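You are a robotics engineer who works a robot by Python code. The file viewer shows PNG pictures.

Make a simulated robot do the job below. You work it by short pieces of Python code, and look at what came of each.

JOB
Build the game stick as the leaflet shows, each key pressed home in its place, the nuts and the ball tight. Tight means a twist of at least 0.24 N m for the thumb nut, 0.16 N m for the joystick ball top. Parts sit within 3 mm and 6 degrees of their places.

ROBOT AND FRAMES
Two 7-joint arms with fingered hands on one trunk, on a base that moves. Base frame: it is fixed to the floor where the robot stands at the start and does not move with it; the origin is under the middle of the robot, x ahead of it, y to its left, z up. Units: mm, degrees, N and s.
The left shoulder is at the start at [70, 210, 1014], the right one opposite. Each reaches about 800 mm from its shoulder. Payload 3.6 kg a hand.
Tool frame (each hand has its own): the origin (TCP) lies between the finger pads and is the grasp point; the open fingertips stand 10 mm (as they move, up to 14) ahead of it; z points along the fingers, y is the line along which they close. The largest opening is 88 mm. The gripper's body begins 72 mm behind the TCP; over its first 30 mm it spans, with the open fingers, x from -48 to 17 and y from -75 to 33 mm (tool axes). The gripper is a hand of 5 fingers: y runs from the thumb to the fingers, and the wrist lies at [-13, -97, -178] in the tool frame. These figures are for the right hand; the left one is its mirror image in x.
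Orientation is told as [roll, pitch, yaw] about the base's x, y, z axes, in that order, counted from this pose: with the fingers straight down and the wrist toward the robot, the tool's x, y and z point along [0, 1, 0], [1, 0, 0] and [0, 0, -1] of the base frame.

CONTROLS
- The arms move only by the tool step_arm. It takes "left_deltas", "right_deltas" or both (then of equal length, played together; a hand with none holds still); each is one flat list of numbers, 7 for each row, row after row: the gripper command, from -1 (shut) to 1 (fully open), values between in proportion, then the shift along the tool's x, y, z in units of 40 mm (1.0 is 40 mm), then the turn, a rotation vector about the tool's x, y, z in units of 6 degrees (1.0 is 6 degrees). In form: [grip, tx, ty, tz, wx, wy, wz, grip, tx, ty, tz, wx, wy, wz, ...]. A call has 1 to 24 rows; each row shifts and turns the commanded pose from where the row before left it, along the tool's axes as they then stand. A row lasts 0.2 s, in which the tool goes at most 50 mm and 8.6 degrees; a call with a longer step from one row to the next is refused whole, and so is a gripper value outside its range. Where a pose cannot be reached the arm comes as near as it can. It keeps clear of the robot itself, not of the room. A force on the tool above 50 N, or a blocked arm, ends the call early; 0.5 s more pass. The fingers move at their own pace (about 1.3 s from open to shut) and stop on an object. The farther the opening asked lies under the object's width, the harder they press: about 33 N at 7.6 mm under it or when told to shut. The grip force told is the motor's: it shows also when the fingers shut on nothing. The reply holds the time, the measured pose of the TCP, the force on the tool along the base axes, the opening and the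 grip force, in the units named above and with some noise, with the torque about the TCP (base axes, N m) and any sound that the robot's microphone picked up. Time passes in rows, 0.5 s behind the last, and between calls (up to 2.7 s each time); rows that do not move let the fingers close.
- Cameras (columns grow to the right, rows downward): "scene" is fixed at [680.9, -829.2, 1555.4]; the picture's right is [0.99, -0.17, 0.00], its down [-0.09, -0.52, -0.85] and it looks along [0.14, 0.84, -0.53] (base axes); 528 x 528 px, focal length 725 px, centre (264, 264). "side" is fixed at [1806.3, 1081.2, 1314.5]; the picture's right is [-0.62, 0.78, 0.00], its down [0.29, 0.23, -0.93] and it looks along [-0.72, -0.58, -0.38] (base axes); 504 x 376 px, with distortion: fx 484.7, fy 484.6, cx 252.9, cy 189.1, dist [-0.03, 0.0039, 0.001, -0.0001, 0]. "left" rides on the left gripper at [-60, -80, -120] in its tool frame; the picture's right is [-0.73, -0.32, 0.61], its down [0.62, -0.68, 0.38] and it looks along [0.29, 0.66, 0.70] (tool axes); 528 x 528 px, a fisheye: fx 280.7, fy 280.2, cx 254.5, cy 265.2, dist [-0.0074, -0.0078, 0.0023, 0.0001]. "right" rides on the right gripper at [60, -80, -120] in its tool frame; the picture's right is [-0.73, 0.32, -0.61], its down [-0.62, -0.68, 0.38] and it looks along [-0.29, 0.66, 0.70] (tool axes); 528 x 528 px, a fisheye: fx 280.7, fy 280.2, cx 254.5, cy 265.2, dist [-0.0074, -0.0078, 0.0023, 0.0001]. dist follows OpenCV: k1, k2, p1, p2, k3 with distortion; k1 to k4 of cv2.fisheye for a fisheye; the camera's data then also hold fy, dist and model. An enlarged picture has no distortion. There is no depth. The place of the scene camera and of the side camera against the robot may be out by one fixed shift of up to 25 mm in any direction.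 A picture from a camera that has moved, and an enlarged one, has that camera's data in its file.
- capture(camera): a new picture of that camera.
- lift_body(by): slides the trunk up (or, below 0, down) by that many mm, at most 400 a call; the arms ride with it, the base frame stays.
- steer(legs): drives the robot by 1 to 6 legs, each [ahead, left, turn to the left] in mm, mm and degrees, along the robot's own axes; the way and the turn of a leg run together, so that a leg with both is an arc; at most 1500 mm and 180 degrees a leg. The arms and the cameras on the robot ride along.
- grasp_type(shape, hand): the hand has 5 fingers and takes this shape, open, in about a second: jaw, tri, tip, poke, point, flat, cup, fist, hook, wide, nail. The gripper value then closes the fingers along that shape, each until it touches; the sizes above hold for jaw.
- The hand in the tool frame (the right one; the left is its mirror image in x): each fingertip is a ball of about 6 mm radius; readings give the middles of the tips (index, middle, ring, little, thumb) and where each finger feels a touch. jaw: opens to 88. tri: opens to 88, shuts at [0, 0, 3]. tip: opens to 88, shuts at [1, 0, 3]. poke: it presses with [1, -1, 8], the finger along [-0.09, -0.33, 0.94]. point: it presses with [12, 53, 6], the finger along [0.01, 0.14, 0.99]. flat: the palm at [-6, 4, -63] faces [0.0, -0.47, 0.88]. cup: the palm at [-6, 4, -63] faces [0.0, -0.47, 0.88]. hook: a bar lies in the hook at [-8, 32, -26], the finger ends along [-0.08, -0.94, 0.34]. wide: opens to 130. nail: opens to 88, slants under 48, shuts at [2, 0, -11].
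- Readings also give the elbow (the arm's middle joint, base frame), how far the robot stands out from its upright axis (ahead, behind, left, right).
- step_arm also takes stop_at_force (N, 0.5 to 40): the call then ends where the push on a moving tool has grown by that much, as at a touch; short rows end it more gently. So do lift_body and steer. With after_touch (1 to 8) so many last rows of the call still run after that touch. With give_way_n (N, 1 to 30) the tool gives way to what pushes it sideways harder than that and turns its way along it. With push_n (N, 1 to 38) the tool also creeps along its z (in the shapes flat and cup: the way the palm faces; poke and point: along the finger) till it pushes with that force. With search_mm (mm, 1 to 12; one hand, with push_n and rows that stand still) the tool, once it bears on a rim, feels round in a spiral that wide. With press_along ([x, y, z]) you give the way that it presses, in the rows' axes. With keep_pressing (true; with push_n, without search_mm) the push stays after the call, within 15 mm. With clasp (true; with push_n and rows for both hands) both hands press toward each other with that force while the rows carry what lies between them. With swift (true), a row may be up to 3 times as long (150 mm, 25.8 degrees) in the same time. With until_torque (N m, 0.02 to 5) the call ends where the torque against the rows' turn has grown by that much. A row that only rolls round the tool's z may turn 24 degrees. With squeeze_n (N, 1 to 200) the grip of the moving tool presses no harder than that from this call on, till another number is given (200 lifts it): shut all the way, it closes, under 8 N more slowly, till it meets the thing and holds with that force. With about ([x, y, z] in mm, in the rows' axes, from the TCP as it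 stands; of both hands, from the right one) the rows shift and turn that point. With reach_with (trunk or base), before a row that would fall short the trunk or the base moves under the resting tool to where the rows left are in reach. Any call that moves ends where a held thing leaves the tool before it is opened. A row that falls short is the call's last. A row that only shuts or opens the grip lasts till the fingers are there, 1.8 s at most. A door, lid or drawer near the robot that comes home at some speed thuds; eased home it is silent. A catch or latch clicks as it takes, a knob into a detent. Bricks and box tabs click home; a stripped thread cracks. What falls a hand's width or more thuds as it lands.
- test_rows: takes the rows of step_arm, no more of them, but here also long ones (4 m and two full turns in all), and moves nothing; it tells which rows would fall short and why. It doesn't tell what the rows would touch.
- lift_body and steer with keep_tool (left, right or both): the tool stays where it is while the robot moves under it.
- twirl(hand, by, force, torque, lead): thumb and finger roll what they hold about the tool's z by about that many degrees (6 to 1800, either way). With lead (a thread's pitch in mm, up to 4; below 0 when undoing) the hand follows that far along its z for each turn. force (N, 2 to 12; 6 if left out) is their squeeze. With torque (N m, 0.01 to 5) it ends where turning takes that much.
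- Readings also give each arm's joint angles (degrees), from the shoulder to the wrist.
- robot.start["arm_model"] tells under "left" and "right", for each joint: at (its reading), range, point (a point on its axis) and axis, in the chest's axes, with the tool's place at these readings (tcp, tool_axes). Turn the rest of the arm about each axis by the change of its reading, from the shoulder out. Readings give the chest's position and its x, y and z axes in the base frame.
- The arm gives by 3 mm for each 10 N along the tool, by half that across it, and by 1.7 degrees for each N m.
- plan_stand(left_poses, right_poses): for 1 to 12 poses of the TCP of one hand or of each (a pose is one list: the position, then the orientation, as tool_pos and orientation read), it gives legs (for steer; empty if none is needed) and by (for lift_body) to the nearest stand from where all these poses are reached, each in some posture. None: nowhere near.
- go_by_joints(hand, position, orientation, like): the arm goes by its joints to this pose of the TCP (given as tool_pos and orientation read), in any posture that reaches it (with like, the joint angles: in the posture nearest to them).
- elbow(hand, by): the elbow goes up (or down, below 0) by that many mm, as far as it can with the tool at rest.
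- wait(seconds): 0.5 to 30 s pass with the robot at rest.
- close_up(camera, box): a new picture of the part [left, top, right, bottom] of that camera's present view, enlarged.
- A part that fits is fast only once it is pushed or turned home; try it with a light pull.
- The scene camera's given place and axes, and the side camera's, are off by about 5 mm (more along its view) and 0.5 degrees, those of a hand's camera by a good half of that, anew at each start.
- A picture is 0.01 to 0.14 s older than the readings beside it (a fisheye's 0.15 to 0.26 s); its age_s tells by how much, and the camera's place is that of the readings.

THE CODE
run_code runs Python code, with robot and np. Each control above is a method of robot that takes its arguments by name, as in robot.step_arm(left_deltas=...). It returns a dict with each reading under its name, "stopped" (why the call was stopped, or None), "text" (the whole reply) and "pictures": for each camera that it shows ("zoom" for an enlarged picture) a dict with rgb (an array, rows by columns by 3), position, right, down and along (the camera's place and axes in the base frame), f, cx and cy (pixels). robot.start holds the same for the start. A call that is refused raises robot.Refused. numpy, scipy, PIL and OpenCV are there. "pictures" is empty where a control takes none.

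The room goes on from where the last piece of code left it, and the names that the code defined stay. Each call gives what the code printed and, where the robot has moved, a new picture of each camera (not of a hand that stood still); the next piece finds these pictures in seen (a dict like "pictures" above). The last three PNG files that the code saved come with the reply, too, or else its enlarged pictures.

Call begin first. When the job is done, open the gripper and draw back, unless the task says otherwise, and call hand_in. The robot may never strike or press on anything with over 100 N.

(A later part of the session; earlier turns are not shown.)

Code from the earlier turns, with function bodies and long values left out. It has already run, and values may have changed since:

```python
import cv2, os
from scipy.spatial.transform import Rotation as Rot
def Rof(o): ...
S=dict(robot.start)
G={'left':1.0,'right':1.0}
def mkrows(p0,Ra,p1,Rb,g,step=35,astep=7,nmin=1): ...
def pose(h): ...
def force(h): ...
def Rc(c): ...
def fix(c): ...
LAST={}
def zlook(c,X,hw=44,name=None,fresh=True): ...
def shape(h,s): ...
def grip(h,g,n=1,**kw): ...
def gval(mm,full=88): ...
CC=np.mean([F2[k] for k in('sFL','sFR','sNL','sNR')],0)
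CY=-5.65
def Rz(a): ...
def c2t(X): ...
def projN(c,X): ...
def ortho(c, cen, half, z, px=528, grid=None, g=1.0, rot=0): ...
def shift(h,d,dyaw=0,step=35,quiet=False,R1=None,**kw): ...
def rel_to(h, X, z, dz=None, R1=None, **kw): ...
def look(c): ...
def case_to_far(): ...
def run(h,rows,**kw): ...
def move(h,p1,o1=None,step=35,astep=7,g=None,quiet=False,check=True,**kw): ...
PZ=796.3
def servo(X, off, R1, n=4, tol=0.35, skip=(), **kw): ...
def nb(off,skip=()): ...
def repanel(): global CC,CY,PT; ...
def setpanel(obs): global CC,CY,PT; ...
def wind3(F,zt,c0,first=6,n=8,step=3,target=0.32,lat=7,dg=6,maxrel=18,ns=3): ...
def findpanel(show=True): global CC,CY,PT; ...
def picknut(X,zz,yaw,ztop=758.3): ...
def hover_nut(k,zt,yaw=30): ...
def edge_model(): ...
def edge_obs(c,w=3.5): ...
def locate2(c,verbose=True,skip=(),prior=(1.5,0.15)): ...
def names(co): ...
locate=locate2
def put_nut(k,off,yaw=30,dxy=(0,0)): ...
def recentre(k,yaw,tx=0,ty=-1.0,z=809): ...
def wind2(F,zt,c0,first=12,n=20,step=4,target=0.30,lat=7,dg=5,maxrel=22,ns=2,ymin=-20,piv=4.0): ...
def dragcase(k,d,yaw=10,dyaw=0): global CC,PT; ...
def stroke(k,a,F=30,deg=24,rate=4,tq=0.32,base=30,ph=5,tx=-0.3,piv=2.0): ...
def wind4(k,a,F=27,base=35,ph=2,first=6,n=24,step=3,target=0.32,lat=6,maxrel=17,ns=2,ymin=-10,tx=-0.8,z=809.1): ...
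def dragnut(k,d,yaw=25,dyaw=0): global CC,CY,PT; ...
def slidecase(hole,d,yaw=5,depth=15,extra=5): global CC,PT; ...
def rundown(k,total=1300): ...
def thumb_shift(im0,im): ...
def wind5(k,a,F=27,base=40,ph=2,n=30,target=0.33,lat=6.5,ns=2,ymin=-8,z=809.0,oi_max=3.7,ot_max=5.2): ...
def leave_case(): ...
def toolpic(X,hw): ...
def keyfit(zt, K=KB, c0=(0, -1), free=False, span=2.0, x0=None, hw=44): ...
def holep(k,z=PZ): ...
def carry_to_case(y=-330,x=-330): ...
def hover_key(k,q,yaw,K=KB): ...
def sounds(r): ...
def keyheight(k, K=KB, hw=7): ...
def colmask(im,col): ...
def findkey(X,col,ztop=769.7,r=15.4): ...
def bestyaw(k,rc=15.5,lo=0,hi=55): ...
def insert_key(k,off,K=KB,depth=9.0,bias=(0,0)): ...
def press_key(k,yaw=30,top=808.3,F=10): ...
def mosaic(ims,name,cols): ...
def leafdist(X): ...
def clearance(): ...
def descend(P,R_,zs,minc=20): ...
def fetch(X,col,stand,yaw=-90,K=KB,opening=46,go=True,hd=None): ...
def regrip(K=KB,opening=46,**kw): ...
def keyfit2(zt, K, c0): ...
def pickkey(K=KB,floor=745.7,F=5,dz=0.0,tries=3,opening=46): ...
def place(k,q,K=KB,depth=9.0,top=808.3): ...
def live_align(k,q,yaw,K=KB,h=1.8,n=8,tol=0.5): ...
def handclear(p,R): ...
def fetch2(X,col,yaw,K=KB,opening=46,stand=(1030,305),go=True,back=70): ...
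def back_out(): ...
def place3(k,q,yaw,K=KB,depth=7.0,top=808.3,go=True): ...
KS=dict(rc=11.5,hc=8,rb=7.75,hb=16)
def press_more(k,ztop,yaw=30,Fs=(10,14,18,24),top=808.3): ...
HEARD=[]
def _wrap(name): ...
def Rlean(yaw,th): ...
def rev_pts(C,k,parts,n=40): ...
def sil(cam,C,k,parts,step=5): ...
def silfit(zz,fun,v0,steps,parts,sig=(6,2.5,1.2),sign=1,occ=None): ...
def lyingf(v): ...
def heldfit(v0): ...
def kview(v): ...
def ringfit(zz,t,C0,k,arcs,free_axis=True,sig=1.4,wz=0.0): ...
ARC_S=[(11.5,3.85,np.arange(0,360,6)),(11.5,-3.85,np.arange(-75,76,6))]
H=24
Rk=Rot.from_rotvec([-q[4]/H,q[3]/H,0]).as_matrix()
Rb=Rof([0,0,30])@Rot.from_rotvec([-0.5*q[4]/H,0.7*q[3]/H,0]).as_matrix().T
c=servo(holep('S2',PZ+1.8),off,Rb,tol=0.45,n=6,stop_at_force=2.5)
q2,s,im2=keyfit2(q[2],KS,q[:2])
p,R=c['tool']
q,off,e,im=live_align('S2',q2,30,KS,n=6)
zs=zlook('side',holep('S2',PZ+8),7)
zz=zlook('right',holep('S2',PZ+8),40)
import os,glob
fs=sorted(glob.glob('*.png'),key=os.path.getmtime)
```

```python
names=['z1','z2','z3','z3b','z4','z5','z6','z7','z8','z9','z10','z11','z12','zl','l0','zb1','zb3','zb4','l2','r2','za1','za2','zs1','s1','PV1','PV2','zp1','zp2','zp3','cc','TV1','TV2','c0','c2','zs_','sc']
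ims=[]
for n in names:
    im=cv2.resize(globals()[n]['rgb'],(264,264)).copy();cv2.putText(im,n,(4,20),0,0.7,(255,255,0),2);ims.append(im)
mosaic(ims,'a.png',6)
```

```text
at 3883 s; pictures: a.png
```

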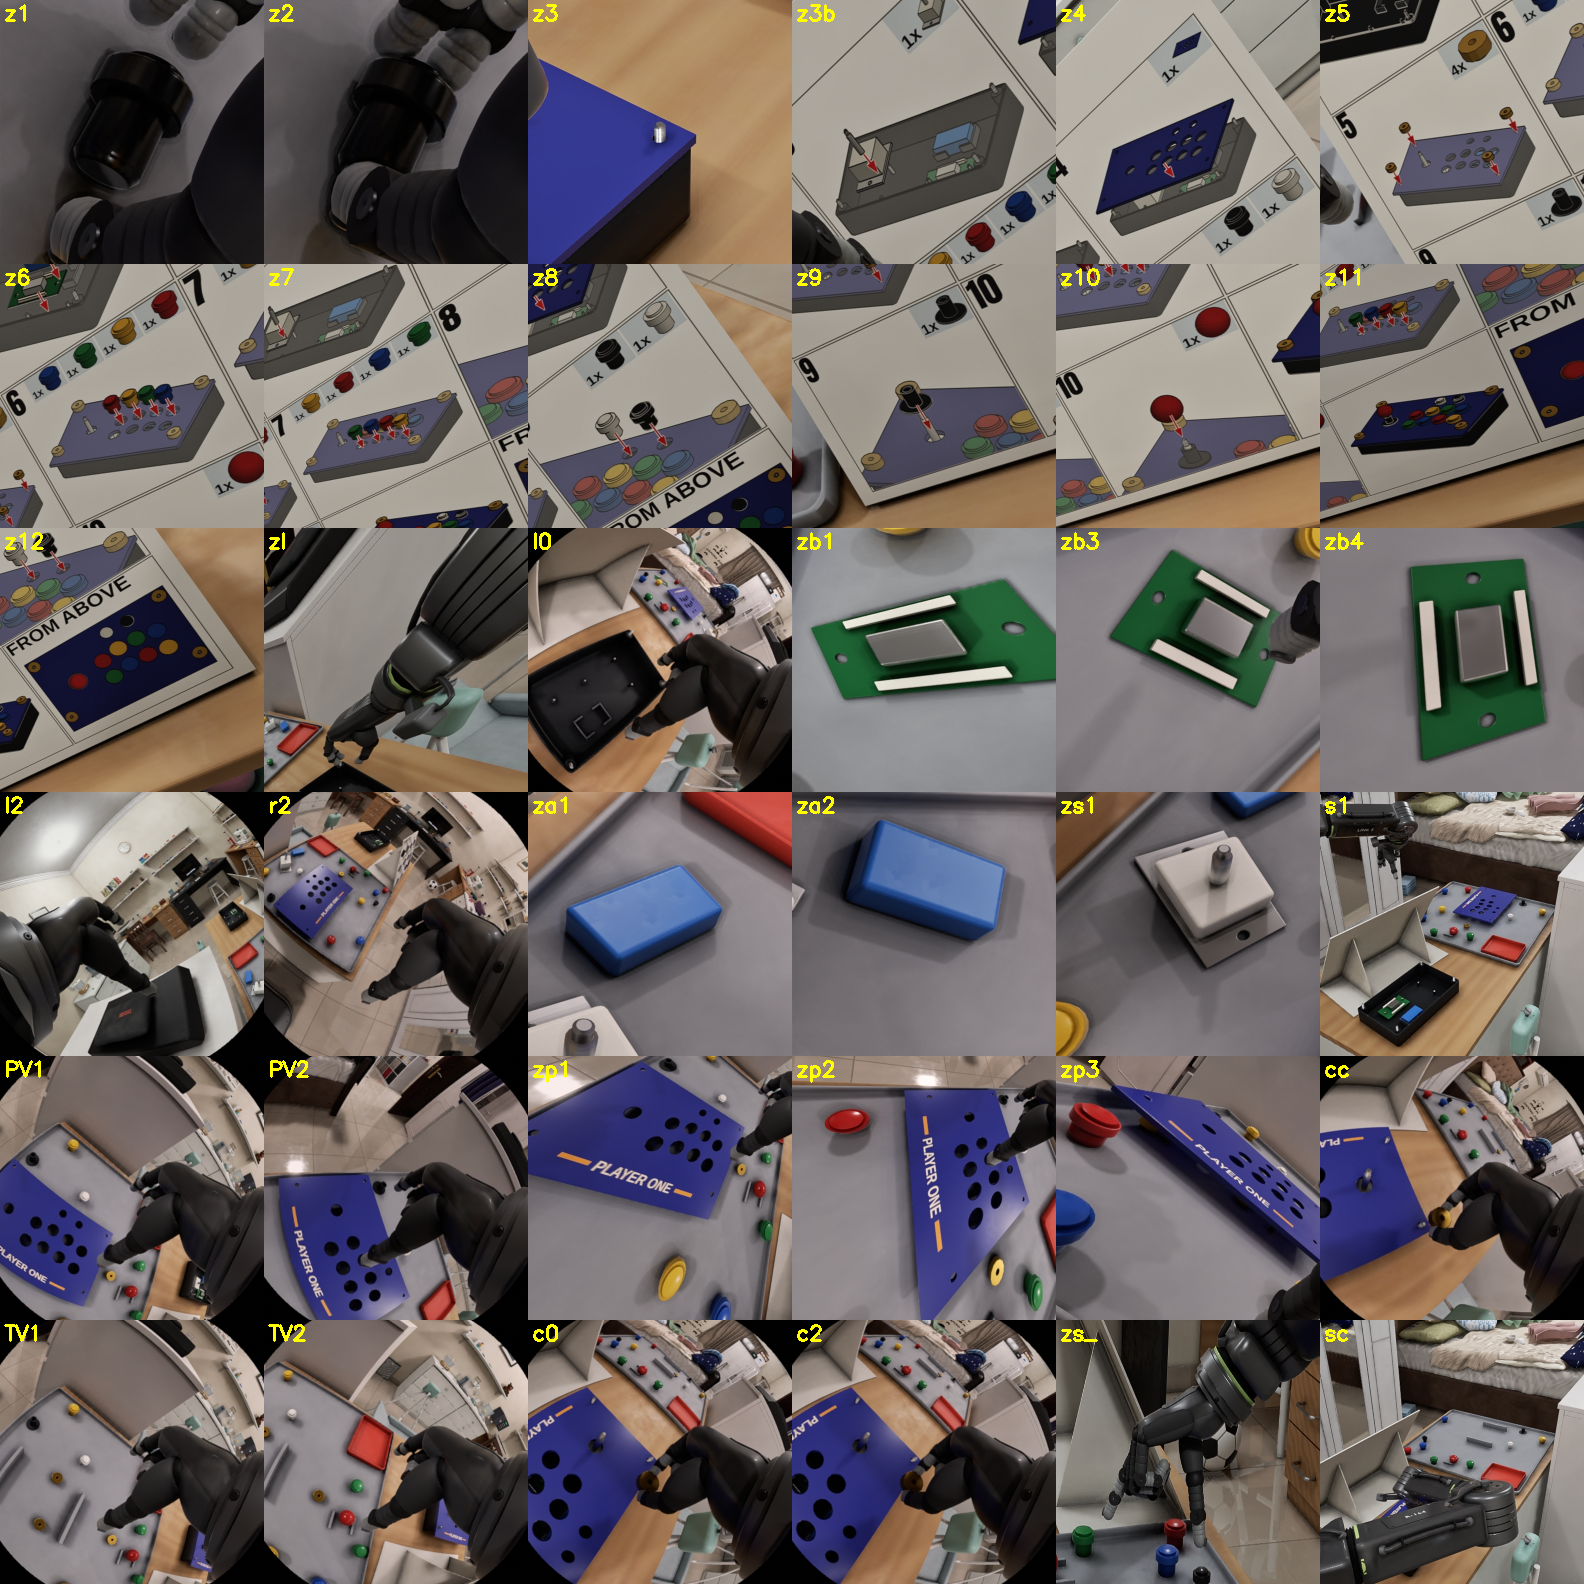

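```python
shape('right','poke');PK2=np.array([0.3,2.2,9.3])
move('right',holep('S2',850),[0,0,30],quiet=True)
c=servo(holep('S2',824),PK2,[0,0,30],tol=0.6,n=5,stop_at_force=3)
r=shift('right',[0,0,-10],step=1.0,stop_at_force=2,quiet=True);nb(PK2)
zz0=zlook('right',holep('S2',PZ+18),30);zs0=zlook('side',holep('S2',PZ+8),6)
for i in range(12):
    n0=len(HEARD);r=shift('right',[0,0,-1.8],step=0.9,quiet=True);c=nb(PK2)
    if len(HEARD)>n0 or force('right')[2]>15: break
zz=zlook('right',holep('S2',PZ+10),30);zs=zlook('side',holep('S2',PZ+8),6)
shift('right',[0,0,30],quiet=True,check=False,stop_at_force=40);zs2=zlook('side',holep('S2',PZ+8),6)
mosaic([zz0['rgb'],zs0['rgb'],zs2['rgb'],zz['rgb'],zs['rgb']],'a.png',3);print(HEARD)
```

```text
poke [[1.0, 2.5, 3.0], [-8.0, -2.1, -35.1], [-21.0, -6.3, -41.2], [-32.3, -6.5, -47.0], [10.5, 2.0, -31.5]] 0.0
err [ -1.42  -1.86 -16.49] ori [ 0.2 -0.3 29.9]
err [ 0.73 -0.85 -0.51] ori [ 0.2  0.3 29.9]
err [-0.63 -0.47  0.04] ori [-0.3 -0.3 29.9]
err [-0.35 -0.06  0.07] ori [ 0.  -0.1 30.4]
pt [ 151.51 -435.09  819.59] F [0.2  0.06 0.37] M [0.0, 0.0, 0.02] gap 0.0 [3.9, 2.3, 9.8] None
pt [ 151.31 -434.8   818.72] F [0.71 0.48 2.3 ] M [0.0, 0.02, -0.02] gap 0.0 [3.7, 2.5, 8.8] None
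pt [ 151.11 -434.55  817.71] F [1.1  0.32 5.02] M [0.01, 0.0, -0.01] gap 0.0 [3.8, 2.2, 8.1] None
pt [ 152.28 -434.44  816.12] F [1.07 0.06 5.79] M [0.0, 0.02, -0.05] gap 0.0 [3.8, 2.3, 8.0] None
pt [ 151.78 -434.56  814.18] F [ 0.42 -0.79  6.49] M [0.02, 0.07, 0.02] gap 0.0 [3.8, 3.7, 8.5] None
pt [ 152.24 -435.33  813.96] F [ 1.2  -0.46  9.89] M [0.03, 0.03, 0.03] gap 0.0 [3.5, 4.8, 9.3] None
pt [ 153.42 -434.48  812.71] F [ 2.58 -0.06 11.59] M [0.05, 0.04, 0.0] gap 0.0 [3.6, 1.5, 9.6] None
pt [ 152.93 -433.87  811.46] F [ 3.35  0.58 10.23] M [0.01, 0.05, -0.05] gap 0.0 [5.5, -1.0, 7.9] None
pt [ 151.2  -435.93  804.76] F [-0.15 -0.61  0.7 ] M [-0.1, 0.02, -0.02] gap 0.0 [3.8, -5.9, 2.4] None
pt [ 150.51 -435.34  805.79] F [-4.05 -1.93  6.6 ] M [-0.05, 0.03, -0.02] gap 0.0 [4.6, -4.7, 3.9] None
pt [ 151.18 -434.81  805.05] F [-2.39 -2.33  9.27] M [-0.03, 0.06, 0.03] gap 0.0 [3.7, -5.1, 2.7] None
pt [ 150.3  -434.77  803.63] F [-2.13 -2.17 10.75] M [-0.08, 0.06, 0.03] gap 0.0 [3.9, -5.4, 2.6] None
pt [ 150.29 -434.65  802.79] F [-2.66 -1.98 11.42] M [-0.06, 0.06, -0.01] gap 0.0 [3.3, -6.2, 1.9] None
[]
at 3912 s; pictures: scene, right, side, a.png
```

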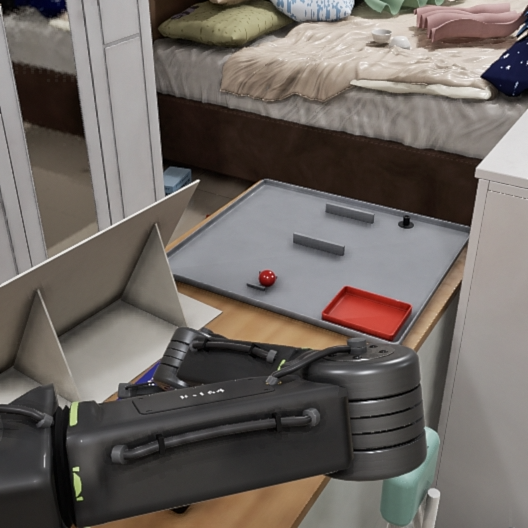

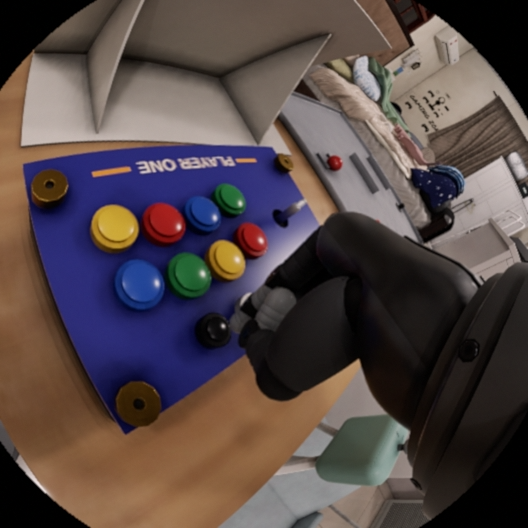

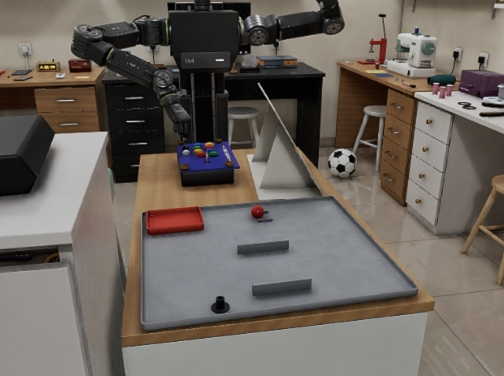

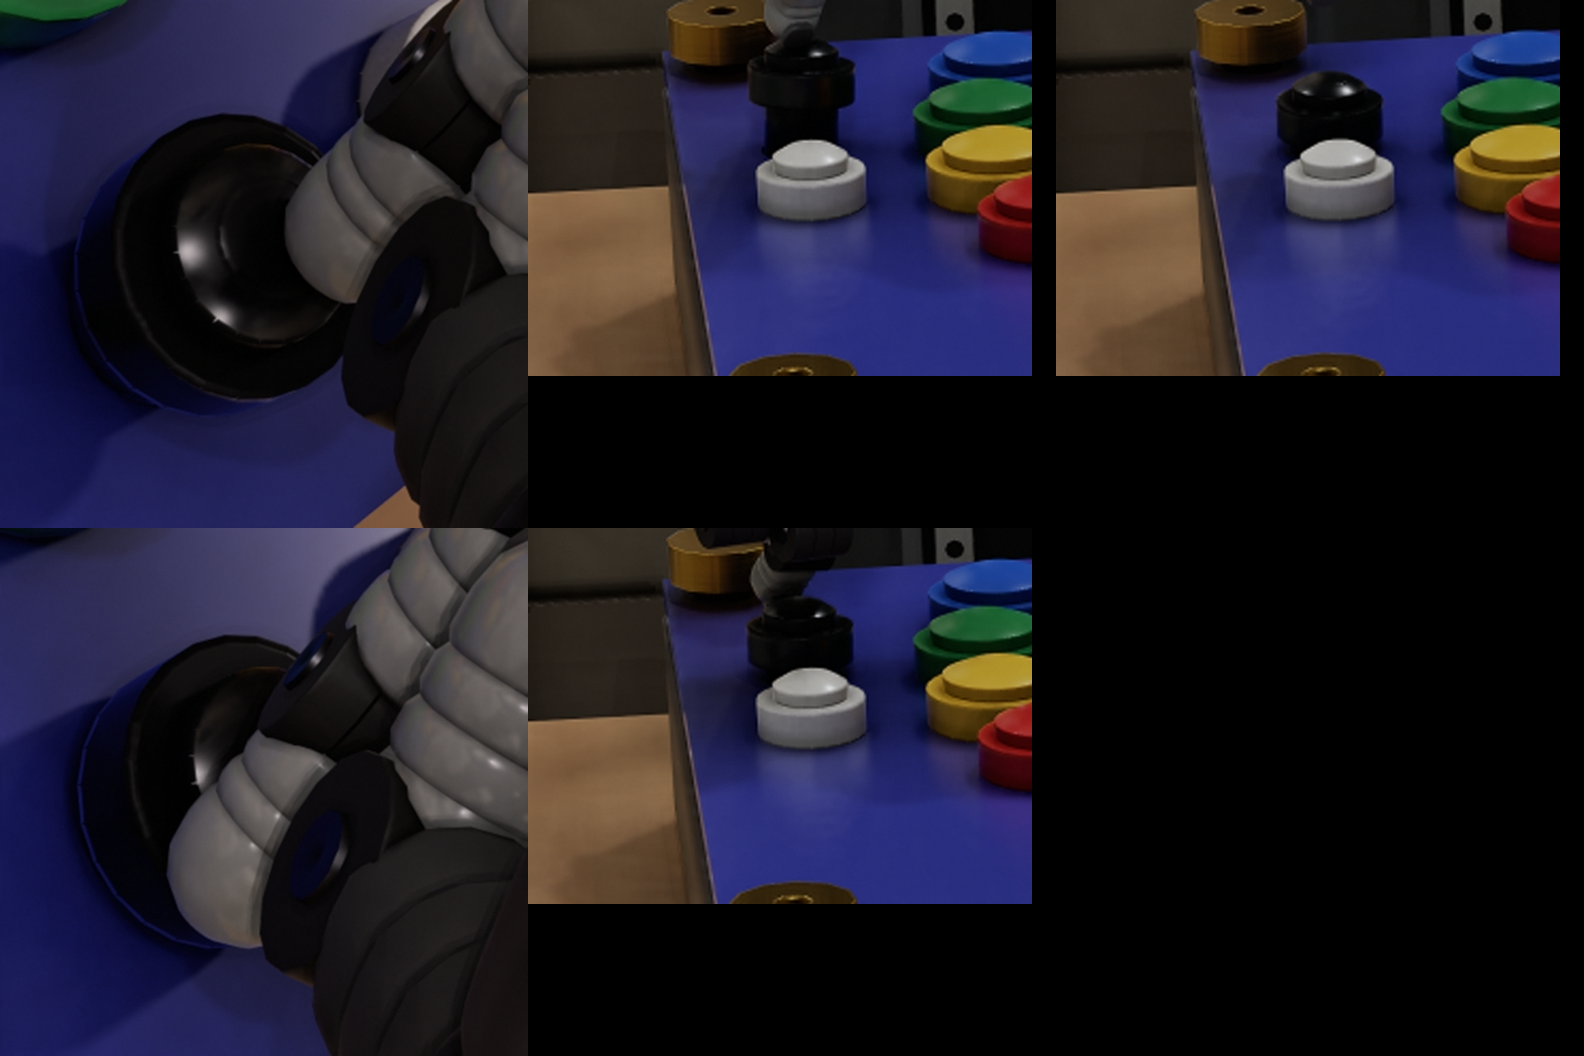

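```python
shape('right','poke')
def press_fit(k,ztop,PK=np.array([0.3,1.8,9.3]),Fmax=20):
    c=servo(holep(k,ztop+4),PK,[0,0,30],tol=0.5,n=6,stop_at_force=3)
    r=shift('right',[0,0,-10],step=1.0,stop_at_force=2,quiet=True);nb(PK)
    for i in range(8):
        r=shift('right',[0,0,-2.0],step=1.0,quiet=True);c=nb(PK);t=S['right_touch'][0]
        if force('right')[2]>Fmax or t is None or not -0.5<t[1]<6: break
    zz=zlook('right',holep(k,PZ+10),30);zs=zlook('side',holep(k,PZ+8),6)
    shift('right',[0,0,10],quiet=True,check=False,stop_at_force=40);shift('right',[0,0,25],quiet=True);zs2=zlook('side',holep(k,PZ+8),6)
    mosaic([zz['rgb'],zs['rgb'],zs2['rgb']],'a.png',3);print(HEARD)
press_fit('S2',812)
```

```text
poke [[1.9, -0.2, 2.8], [-7.3, -2.9, -39.1], [-20.6, -5.9, -46.5], [-31.0, -6.3, -51.7], [5.0, -1.9, -35.2]] 0.0
err [  1.05   0.1  -11.6 ] ori [-0.1  0.1 30.3]
err [-0.07 -0.17 -0.03] ori [ 0.  -0.1 30.1]
pt [ 151.61 -435.08  811.86] F [0.01 0.14 0.22] M [0.0, -0.01, -0.04] gap 0.0 [3.3, -6.2, 1.9] None
pt [ 151.88 -434.66  811.16] F [0.11 0.13 3.86] M [-0.01, 0.02, -0.02] gap 0.0 [3.9, 1.3, 8.6] None
pt [ 152.04 -434.81  811.15] F [-1.33  0.03  7.16] M [0.02, 0.03, -0.02] gap 0.0 [4.0, 2.9, 8.4] None
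pt [ 152.33 -434.31  810.86] F [-0.77  0.02  9.95] M [0.03, 0.03, 0.05] gap 0.0 [4.1, 3.3, 9.3] None
pt [ 152.74 -433.99  809.72] F [-0.07 -1.45 12.11] M [0.08, 0.06, 0.03] gap 0.0 [3.7, 2.1, 9.2] None
   >> step_arm heard: snap
pt [ 152.51 -434.25  807.82] F [ 1.38 -0.2  11.36] M [0.06, 0.02, -0.03] gap 0.0 [3.5, 2.1, 7.2] None
pt [ 154.26 -433.47  807.02] F [ 4.92  0.88 14.9 ] M [0.06, 0.03, -0.04] gap 0.0 [4.6, 0.1, 8.4] None
pt [ 153.34 -434.    806.76] F [ 2.71  0.62 19.36] M [0.03, 0.06, 0.02] gap 0.0 [5.1, 0.0, 7.3] None
pt [ 152.5  -434.38  807.13] F [ 0.26 -2.52 25.22] M [0.01, 0.08, -0.01] gap 0.0 [3.7, 1.3, 8.5] None
right pos [ 153.1 -436.1  816.5] ori [ 0.   0.  29.9] F [-0.3  0.3  1.9] M [-0.   -0.03 -0.02] gap 0.0 gf 0.0 
Traceback (most recent call last):
  File "code284", line 11, in <module>
    press_fit('S2',812)
    ~~~~~~~~~^^^^^^^^^^
  File "code284", line 9, in press_fit
    shift('right',[0,0,10],quiet=True,check=False,stop_at_force=40);shift('right',[0,0,25],quiet=True);zs2=zlook('side',holep(k,PZ+8),6)
    ~~~~~^^^^^^^^^^^^^^^^^^^^^^^^^^^^^^^^^^^^^^^^^^^^^^^^^^^^^^^^^^
  File "code34", line 5, in shift
    p,R=pose(h);return move(h,p+np.array(d,float),R1 if R1 is not None else Rz(dyaw)@R,step=step,quiet=quiet,**kw)
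                       ~~~~^^^^^^^^^^^^^^^^^^^^^^^^^^^^^^^^^^^^^^^^^^^^^^^^^^^^^^^^^^^^^^^^^^^^^^^^^^^^^^^^^^^^^^^
  File "code71", line 11, in move
    if not r['stopped'] and 'push_n' not in kw and np.linalg.norm(pose(h)[0]-p1)>9: st(h);raise Halt('fell short '+r['text'][-300:])
                                                                                          ^^^^^^^^^^^^^^^^^^^^^^^^^^^^^^^^^^^^^^^^^^
Halt: fell short 0]
trunk travel left (down, up): [-688.0, 252.0]
robot x, y, heading: [324.5, -373.2, 49.1]
stands out: [521.0, 267.0, 581.0, 486.0]
chest position: [323.4, -373.1, 1152.5]
chest axes: [[0.6533, 0.7571, -0.0023], [-0.7571, 0.6533, -0.0009], [0.0009, 0.0023, 1.0]]
stops so far: 4, the hardest at 60 N
at 3930 s; pictures: scene, right, side, 5393_zoom.png, 5395_zoom.png
```

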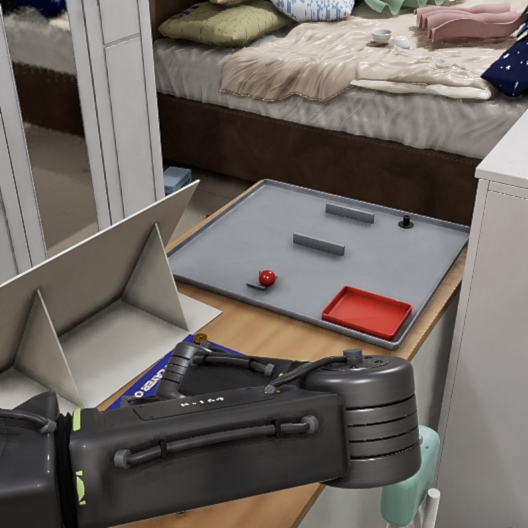

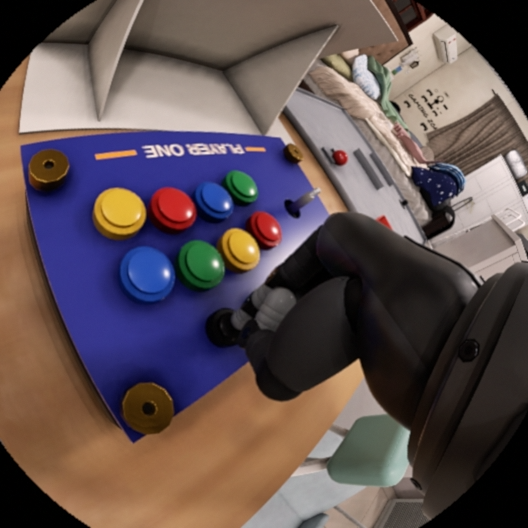

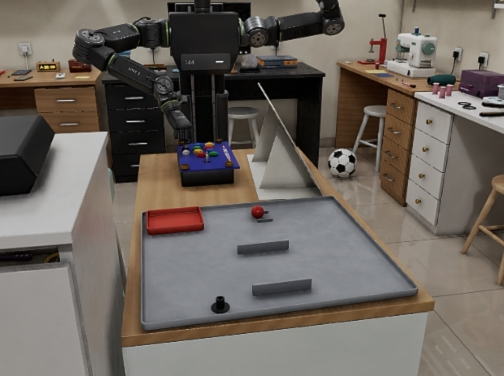

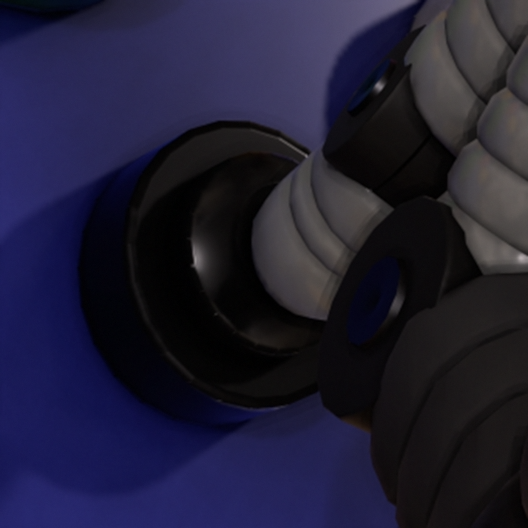

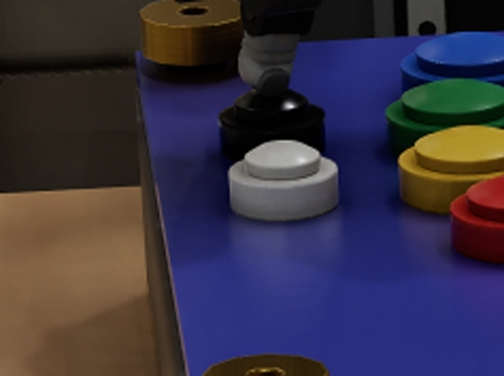

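```python
shift('right',[0,0,25],quiet=True)
move('right',[215,-480,850],[0,0,60],quiet=True)
c=locate(look('right'));za=zlook('right',holep('S1',PZ+4),26);zb=zlook('right',holep('S2',PZ+4),24)
def keyh(zz,k):
    t=zz;C,kk,s,im=ringfit(zz,t,holep(k,PZ+4),[0,0,1.],ARC_S,free_axis=False,wz=0.003);print(k,(C-holep(k,PZ+4)).round(2),s);return im
zs=zlook('side',holep('S1',PZ+8),6)
mosaic([np.clip(za['rgb']*1.2,0,255).astype(np.uint8),np.clip(zb['rgb']*1.8,0,255).astype(np.uint8),zs['rgb']],'a.png',3)
```

```text
locate2 [-0.25 -0.39  0.15  0.01  0.    0.03] 49 {np.str_('y1'): 20, np.str_('x0'): 21, np.str_('J'): 8}
at 3933 s; pictures: scene, right, side, a.png
```

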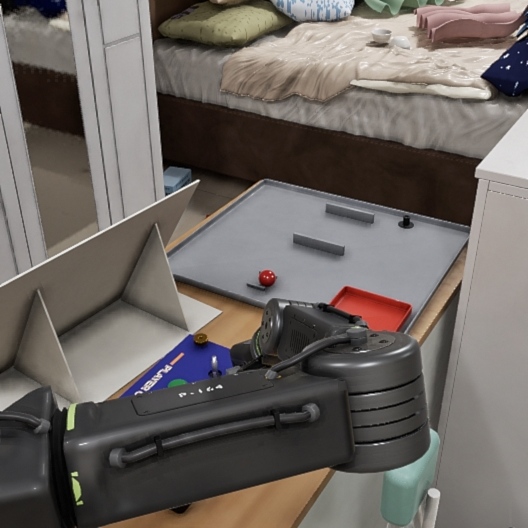

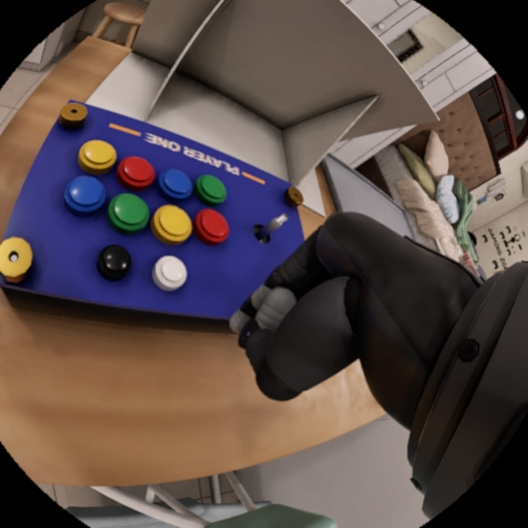

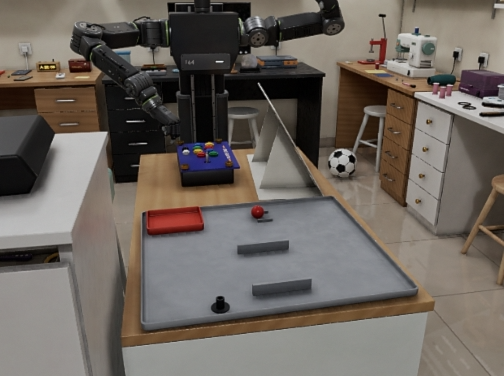

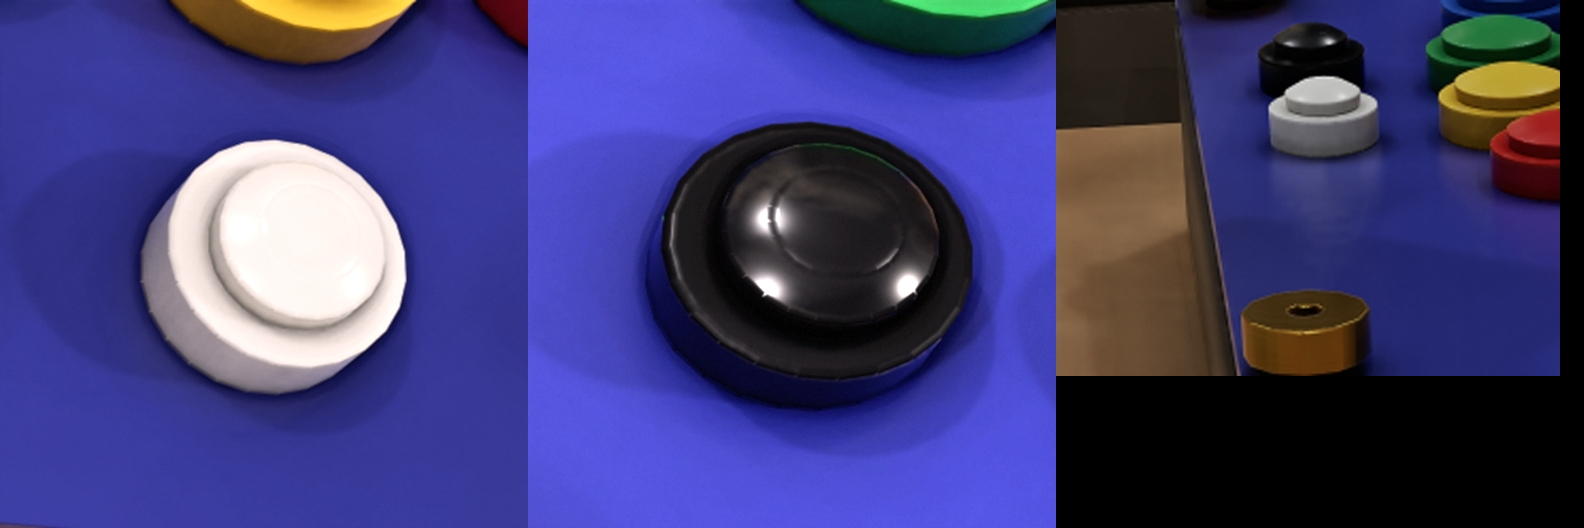

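```python
shape('right','poke');move('right',holep('S1',845),[0,0,30],quiet=True)
k='S1';PK=np.array([0.3,1.8,9.3])
c=servo(holep(k,812),PK,[0,0,30],tol=0.5,n=6,stop_at_force=3)
r=shift('right',[0,0,-10],step=1.0,stop_at_force=2,quiet=True);nb(PK)
for i in range(7):
    r=shift('right',[0,0,-2.0],step=1.0,quiet=True);c=nb(PK);t=S['right_touch'][0]
    if force('right')[2]>23 or t is None or not -0.5<t[1]<6: break
p,R=pose('right');run('right',mkrows(p,R,p+[0,0,40],R,G['right'],10,7));print(HEARD)
zs=zlook('side',holep('S1',PZ+8),6);mosaic([zs['rgb']],'a.png',1)
```

```text
poke [[1.9, 1.1, 2.6], [-7.3, -2.9, -39.1], [-20.6, -5.9, -46.5], [-31.0, -6.3, -51.7], [4.6, -2.9, -34.5]] 0.0
err [  0.09  -1.11 -23.71] ori [-0.3 -0.2 30.2]
err [ 0.91 -0.86  0.67] ori [ 0.2  0.5 30.3]
err [-0.86  0.92 -0.26] ori [-0.1 -0.3 29.8]
err [ 0.3  -0.57 -0.19] ori [-0.2  0.2 30.3]
err [0.08 0.81 0.25] ori [-0.2 -0.2 29.8]
err [-0.57  0.02 -0.08] ori [ 0.4 -0.2 29.7]
end [ 0.05 -0.56 -0.44]
pt [ 190.57 -433.44  808.51] F [-0.2  -0.2   0.22] M [-0.01, -0.01, 0.05] gap 0.0 [3.2, 4.7, 9.5] None
pt [ 190.96 -433.46  807.47] F [ 1.25 -0.44  2.74] M [0.0, 0.0, -0.04] gap 0.0 [3.9, 1.5, 7.5] None
pt [ 191.02 -433.28  807.4 ] F [ 0.98 -0.76  7.78] M [0.06, 0.02, -0.02] gap 0.0 [3.5, 2.3, 8.6] None
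pt [ 190.88 -433.12  807.36] F [-0.36 -2.29 13.64] M [0.0, 0.05, 0.04] gap 0.0 [3.6, 2.9, 8.3] None
pt [ 190.41 -433.12  807.63] F [-1.52 -3.12 18.36] M [0.03, 0.04, 0.03] gap 0.0 [3.9, 2.8, 8.2] None
pt [ 190.56 -433.14  807.57] F [-2.66 -1.81 19.96] M [0.02, 0.07, 0.02] gap 0.0 [4.4, 3.3, 9.3] None
pt [ 190.33 -433.    807.43] F [-0.49 -3.19 26.15] M [0.08, 0.08, 0.02] gap 0.0 [4.7, 3.3, 7.7] None
[('step_arm', None, 'heard: snap')]
at 3955 s; pictures: scene, right, side, a.png
```

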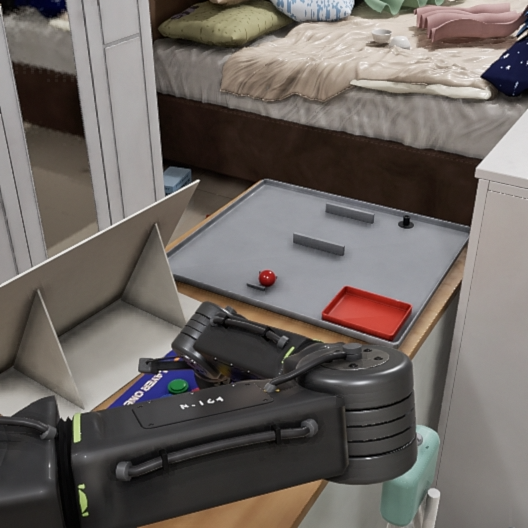

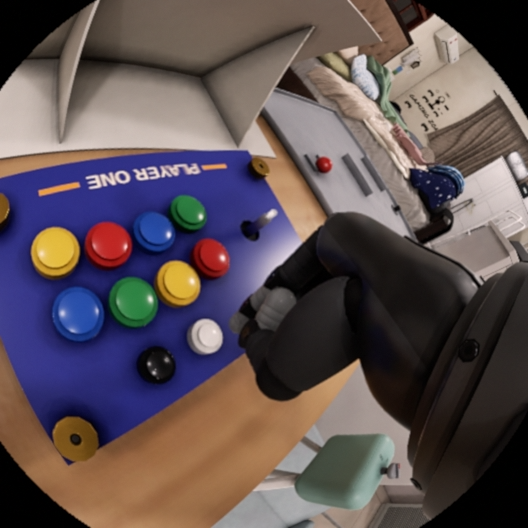

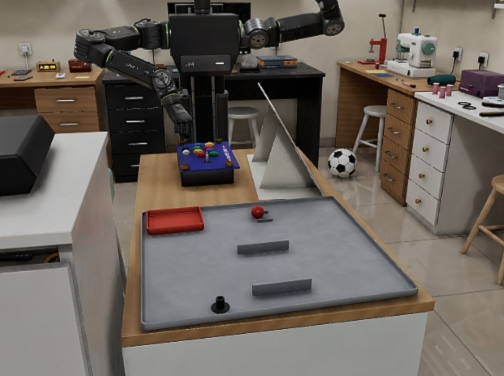

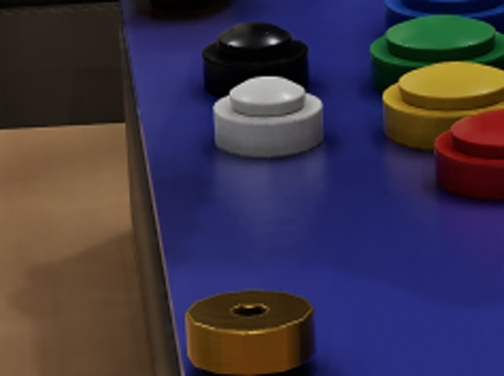

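```python
shape('right','tri');grip('right',gval(34),squeeze_n=7)
SH=c2t([76.3,4.75,831.5]);print(SH)
SV=[]
for yw,d in((0,[8,0]),(40,[8,5]),(75,[0,8])):
    move('right',[SH[0]+d[0],SH[1]+d[1],868],[0,0,yw],quiet=True)
    c=locate(look('right'));zz=zlook('right',SH-[0,0,14],28)
    # carry the panel correction over to the enlarged picture
    raw=fix(LAST['right']);Rc_=Rc(c)@Rc(raw).T
    z2=dict(zz);z2['position']=c['position'];
    for n_ in('right','down','along'): z2[n_]=Rc_@zz[n_]
    SV.append(z2)
ims=[]
for z2 in SV:
    im=z2['rgb'].copy()
    for r_,h in((3,831.5),(4.5,820),(4.5,800)):
        t=np.linspace(0,6.28,24)
        for u in projN(z2,np.c_[SH[0]+r_*np.cos(t),SH[1]+r_*np.sin(t),0*t+h]): cv2.circle(im,(int(round(u[0])),int(round(u[1]))),1,(0,255,255),-1)
    ims.append(im)
mosaic(ims,'a.png',3)
```

```text
tri [[6.0, 46.2, 3.5], [-7.6, 45.1, 3.8], [-20.6, -5.9, -46.5], [-31.0, -6.3, -51.7], [1.5, -46.7, 2.8]] 78.8
[ 285.99 -371.03  831.5 ]
locate2 [-0.35  0.03 -1.55 -0.   -0.03 -0.  ] 88 {np.str_('y1'): 28, np.str_('y0'): 24, np.str_('x1'): 25, np.str_('J'): 11}
locate2 [ 1.05 -0.04 -1.3  -0.01 -0.05 -0.01] 92 {np.str_('y1'): 33, np.str_('y0'): 31, np.str_('x1'): 17, np.str_('J'): 11}
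locate2 [ 0.4  -0.4  -0.13 -0.01 -0.07  0.08] 109 {np.str_('J'): 11, np.str_('y1'): 50, np.str_('x1'): 18, np.str_('y0'): 30}
at 3965 s; pictures: scene, right, side, a.png
```

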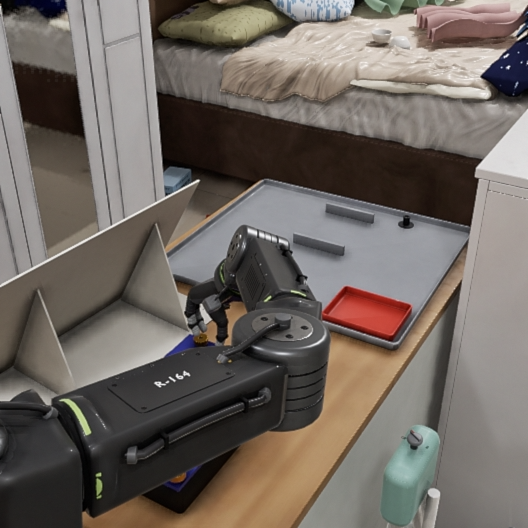

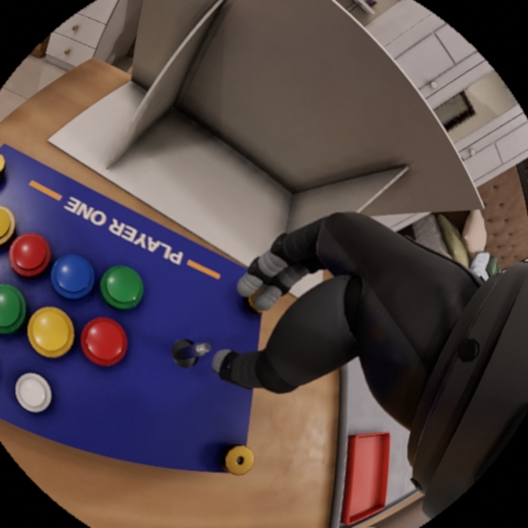

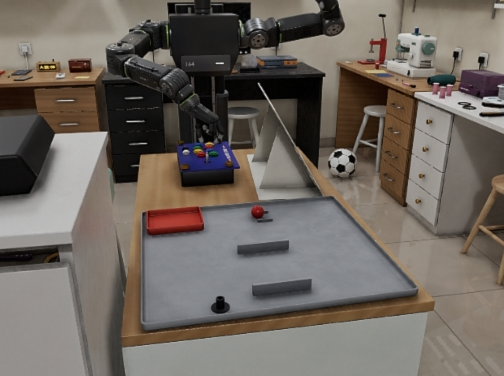

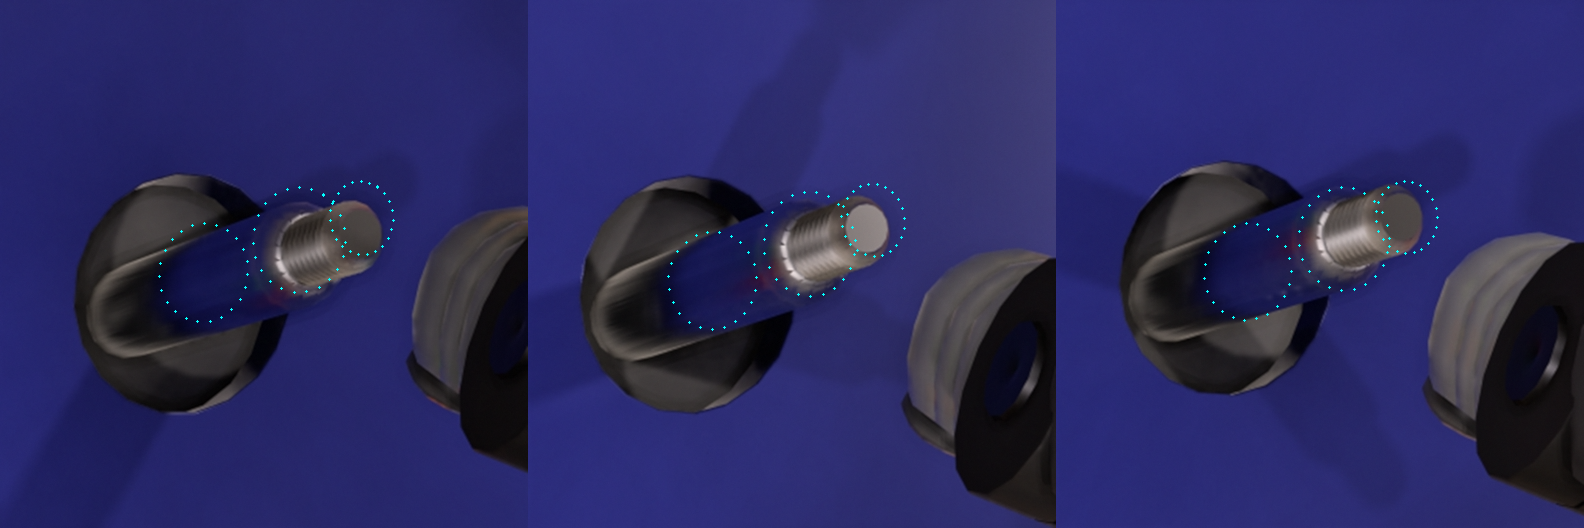

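```python
def tri3(cams,uvs):
    A=np.zeros((3,3));b=np.zeros(3);ds=[]
    for c,(u,v) in zip(cams,uvs):
        d=Rc(c)@[(u-c['cx'])/c['f'],(v-c['cy'])/c['f'],1];d/=np.linalg.norm(d);P=np.eye(3)-np.outer(d,d);A+=P;b+=P@c['position'];ds.append((P,c['position']))
    X=np.linalg.solve(A,b);return X,[round(np.linalg.norm(P@(X-o)),2) for P,o in ds]
X,res=tri3(SV,[(358,229),(338,228),(344,217)]);print(X.round(2),res)
X2,res=tri3(SV,[(305,250),(284,249),(290,235)]);print(X2.round(2),res)
SH=X.copy();SHc=Rz(-CY)@(SH-[CC[0],CC[1],0]);print(SHc)
move('right',[270,-420,900],[0,0,20],quiet=True)
leave_case();case_to_far()
descend([920,-330],[0,0,-150],(1040,940))
descend([985,-400],[0,0,-135],(880,820))
c=look('right');im=ortho(c,[984,-407],50,747.5,px=528);zz=zlook('right',[984,-407,755],44);mosaic([im,zz['rgb']],'a.png',2)
```

```text
[ 285.17 -371.32  831.47] [np.float64(0.17), np.float64(0.16), np.float64(0.21)]
[ 284.93 -371.39  821.98] [np.float64(0.25), np.float64(0.16), np.float64(0.24)]
[ 75.47   4.47 831.47]
right pos [ 147.2 -512.3 1089.6] ori [-0.1 -0.1  0.4] F [-0.7  0.   0.6] M [-0.03  0.    0.03] gap 33.8 gf 0.0 
[132.6, 56.8, -115.2, 126.2, 79.9, -71.7, 70.3]
base [502. 412.] heading -90.8 chest z 1152.2 stop None
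base [1509.  153.] heading -179.6 chest z 1153.0 stop None
base [1523. -299.] heading -168.3 chest z 1152.7 stop None
base [1353. -317.] heading -167.6 chest z 1153.1 stop None
clear by [445. 376.] elbow [ 970.   -1. 1228.]
clear by [381. 453.] elbow [ 929.  -96. 1142.]
at 4021 s; pictures: scene, right, left, side, a.png
```

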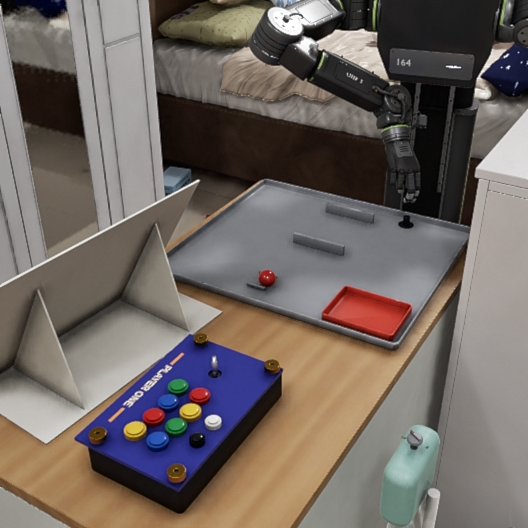

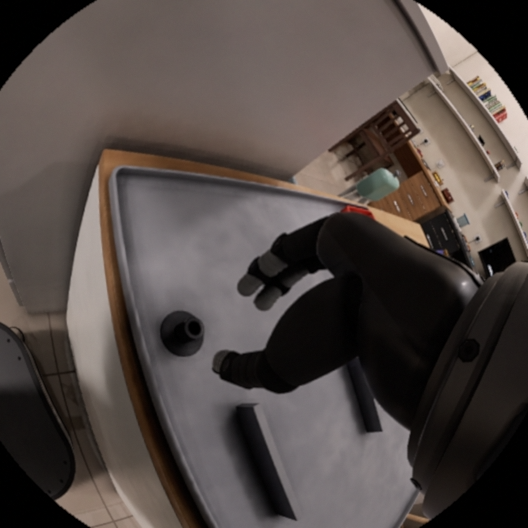

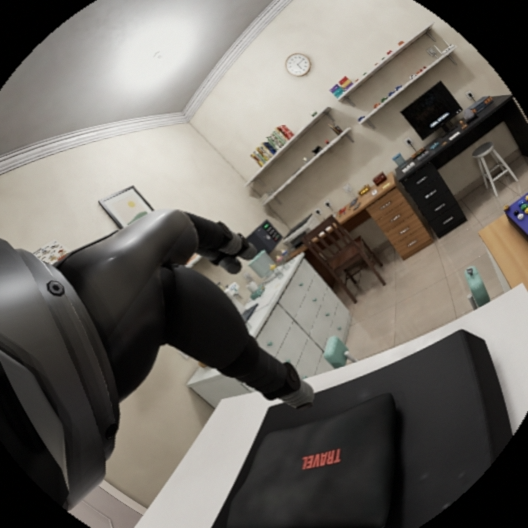

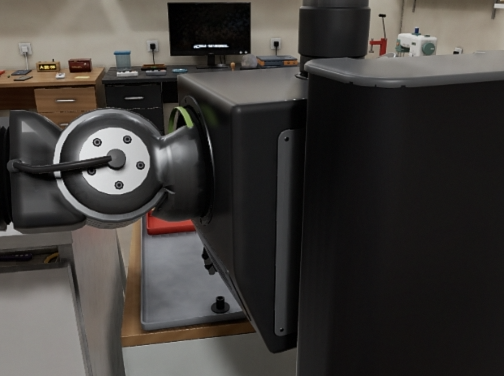

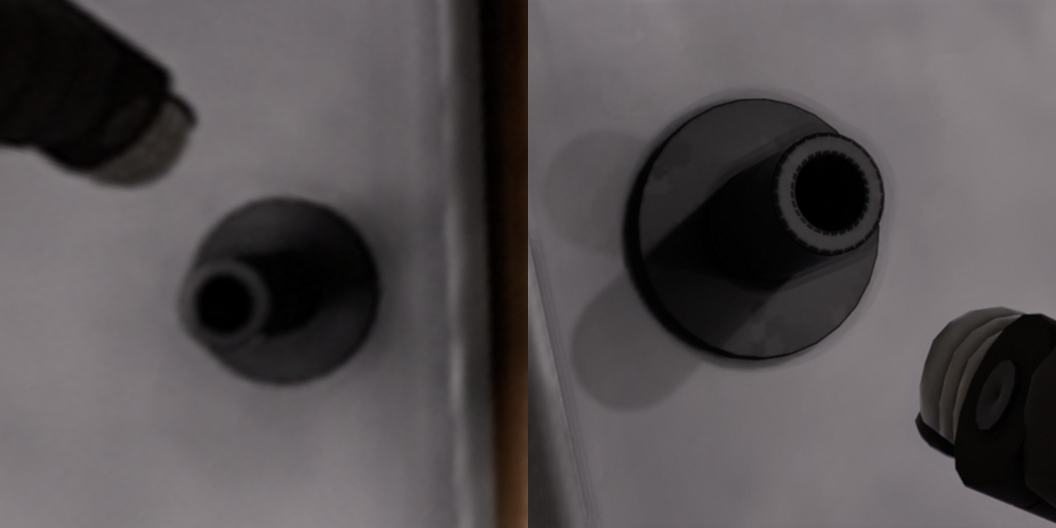

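```python
def ARC_C(h=22,ri=5.2,rd=18,ro=8,hd=2,full=True):
    return [(rd,hd,np.r_[np.arange(60,150,5),np.arange(210,300,5)] if full else np.arange(60,130,5)),(rd,0.1,np.arange(-75,76,5) if full else np.arange(-10,76,4)),(ro,h,np.arange(0,360,10)),(ri,h,np.arange(0,360,12))]
for h in(21,22,23):
  for ri in(5.0,5.4):
    C,k,s,im=ringfit(zz,zz,np.array([987.5,-412,745.7]),[0,0,1.],ARC_C(h,ri),free_axis=False,wz=0.001);print(h,ri,C.round(2),round(s,3))
C,k,s,im=ringfit(zz,zz,np.array([987.5,-412,745.7]),[0,0,1.],ARC_C(),free_axis=False,wz=0.001);mosaic([np.clip(im*1.7,0,255).astype(np.uint8)],'a.png',1)
```

```text
21 5.0 [ 985.16 -412.14  743.23] 0.503
21 5.4 [ 985.16 -412.14  743.38] 0.509
22 5.0 [ 987.54 -411.72  746.25] 0.524
22 5.4 [ 987.81 -411.65  746.54] 0.523
23 5.0 [ 987.55 -411.7   745.86] 0.527
23 5.4 [ 987.5  -411.71  745.74] 0.512
at 4021 s; pictures: a.png
```

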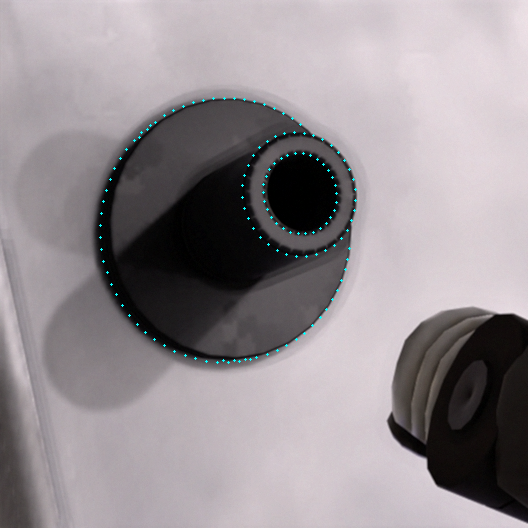

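```python
AC=ARC_C(22.5,5.05);AC2=ARC_C(22.5,5.05,full=False)
def coverfit(C0,k0=(0,0,-1.),free=False,arcs=None,wz=0.004):
    c=look('right');p,R=c['tool'];zz,t=toolpic(p+R@(np.array(C0)+[0,0,-8]),52)
    C,k,s,im=ringfit(zz,t,np.array(C0,float),k0,arcs or AC2,free_axis=free,wz=wz);return C,k,s,np.clip(im*1.5,0,255).astype(np.uint8),zz['tool']
grip('right',gval(32))
rel_to('right',[C[0],C[1],785],zz,R1=[0,0,-135],quiet=True,stop_at_force=3)
Cw=C.copy()
for zt in(775,762,762,762):
    p,R=look('right')['tool'];C0=R.T@(np.array([Cw[0],Cw[1],745.7])-p)
    C,k,s,im,(p,R)=coverfit(C0,wz=0.02);Cw=p+R@C;print('cover in tool',C.round(2),'s %.2f'%s,Cw.round(1))
    d=R@np.array([C[0]+0.4,C[1]+0.2,0]);d[2]=zt-p[2]
    if np.hypot(*d[:2])<0.7 and abs(d[2])<1.2 and zt==762: break
    shift('right',d,quiet=True,stop_at_force=2.5,step=5)
mosaic([im],'a.png',1)
```

```text
cover in tool [-0.61 -0.33 39.54] s 0.46 [ 988.5 -411.1  745.4]
cover in tool [ 0.05  0.03 28.52] s 0.42 [ 988.2 -411.8  746. ]
cover in tool [-0.49 -0.26 15.95] s 0.39 [ 987.6 -411.   746.2]
at 4027 s; pictures: scene, right, side, a.png
```

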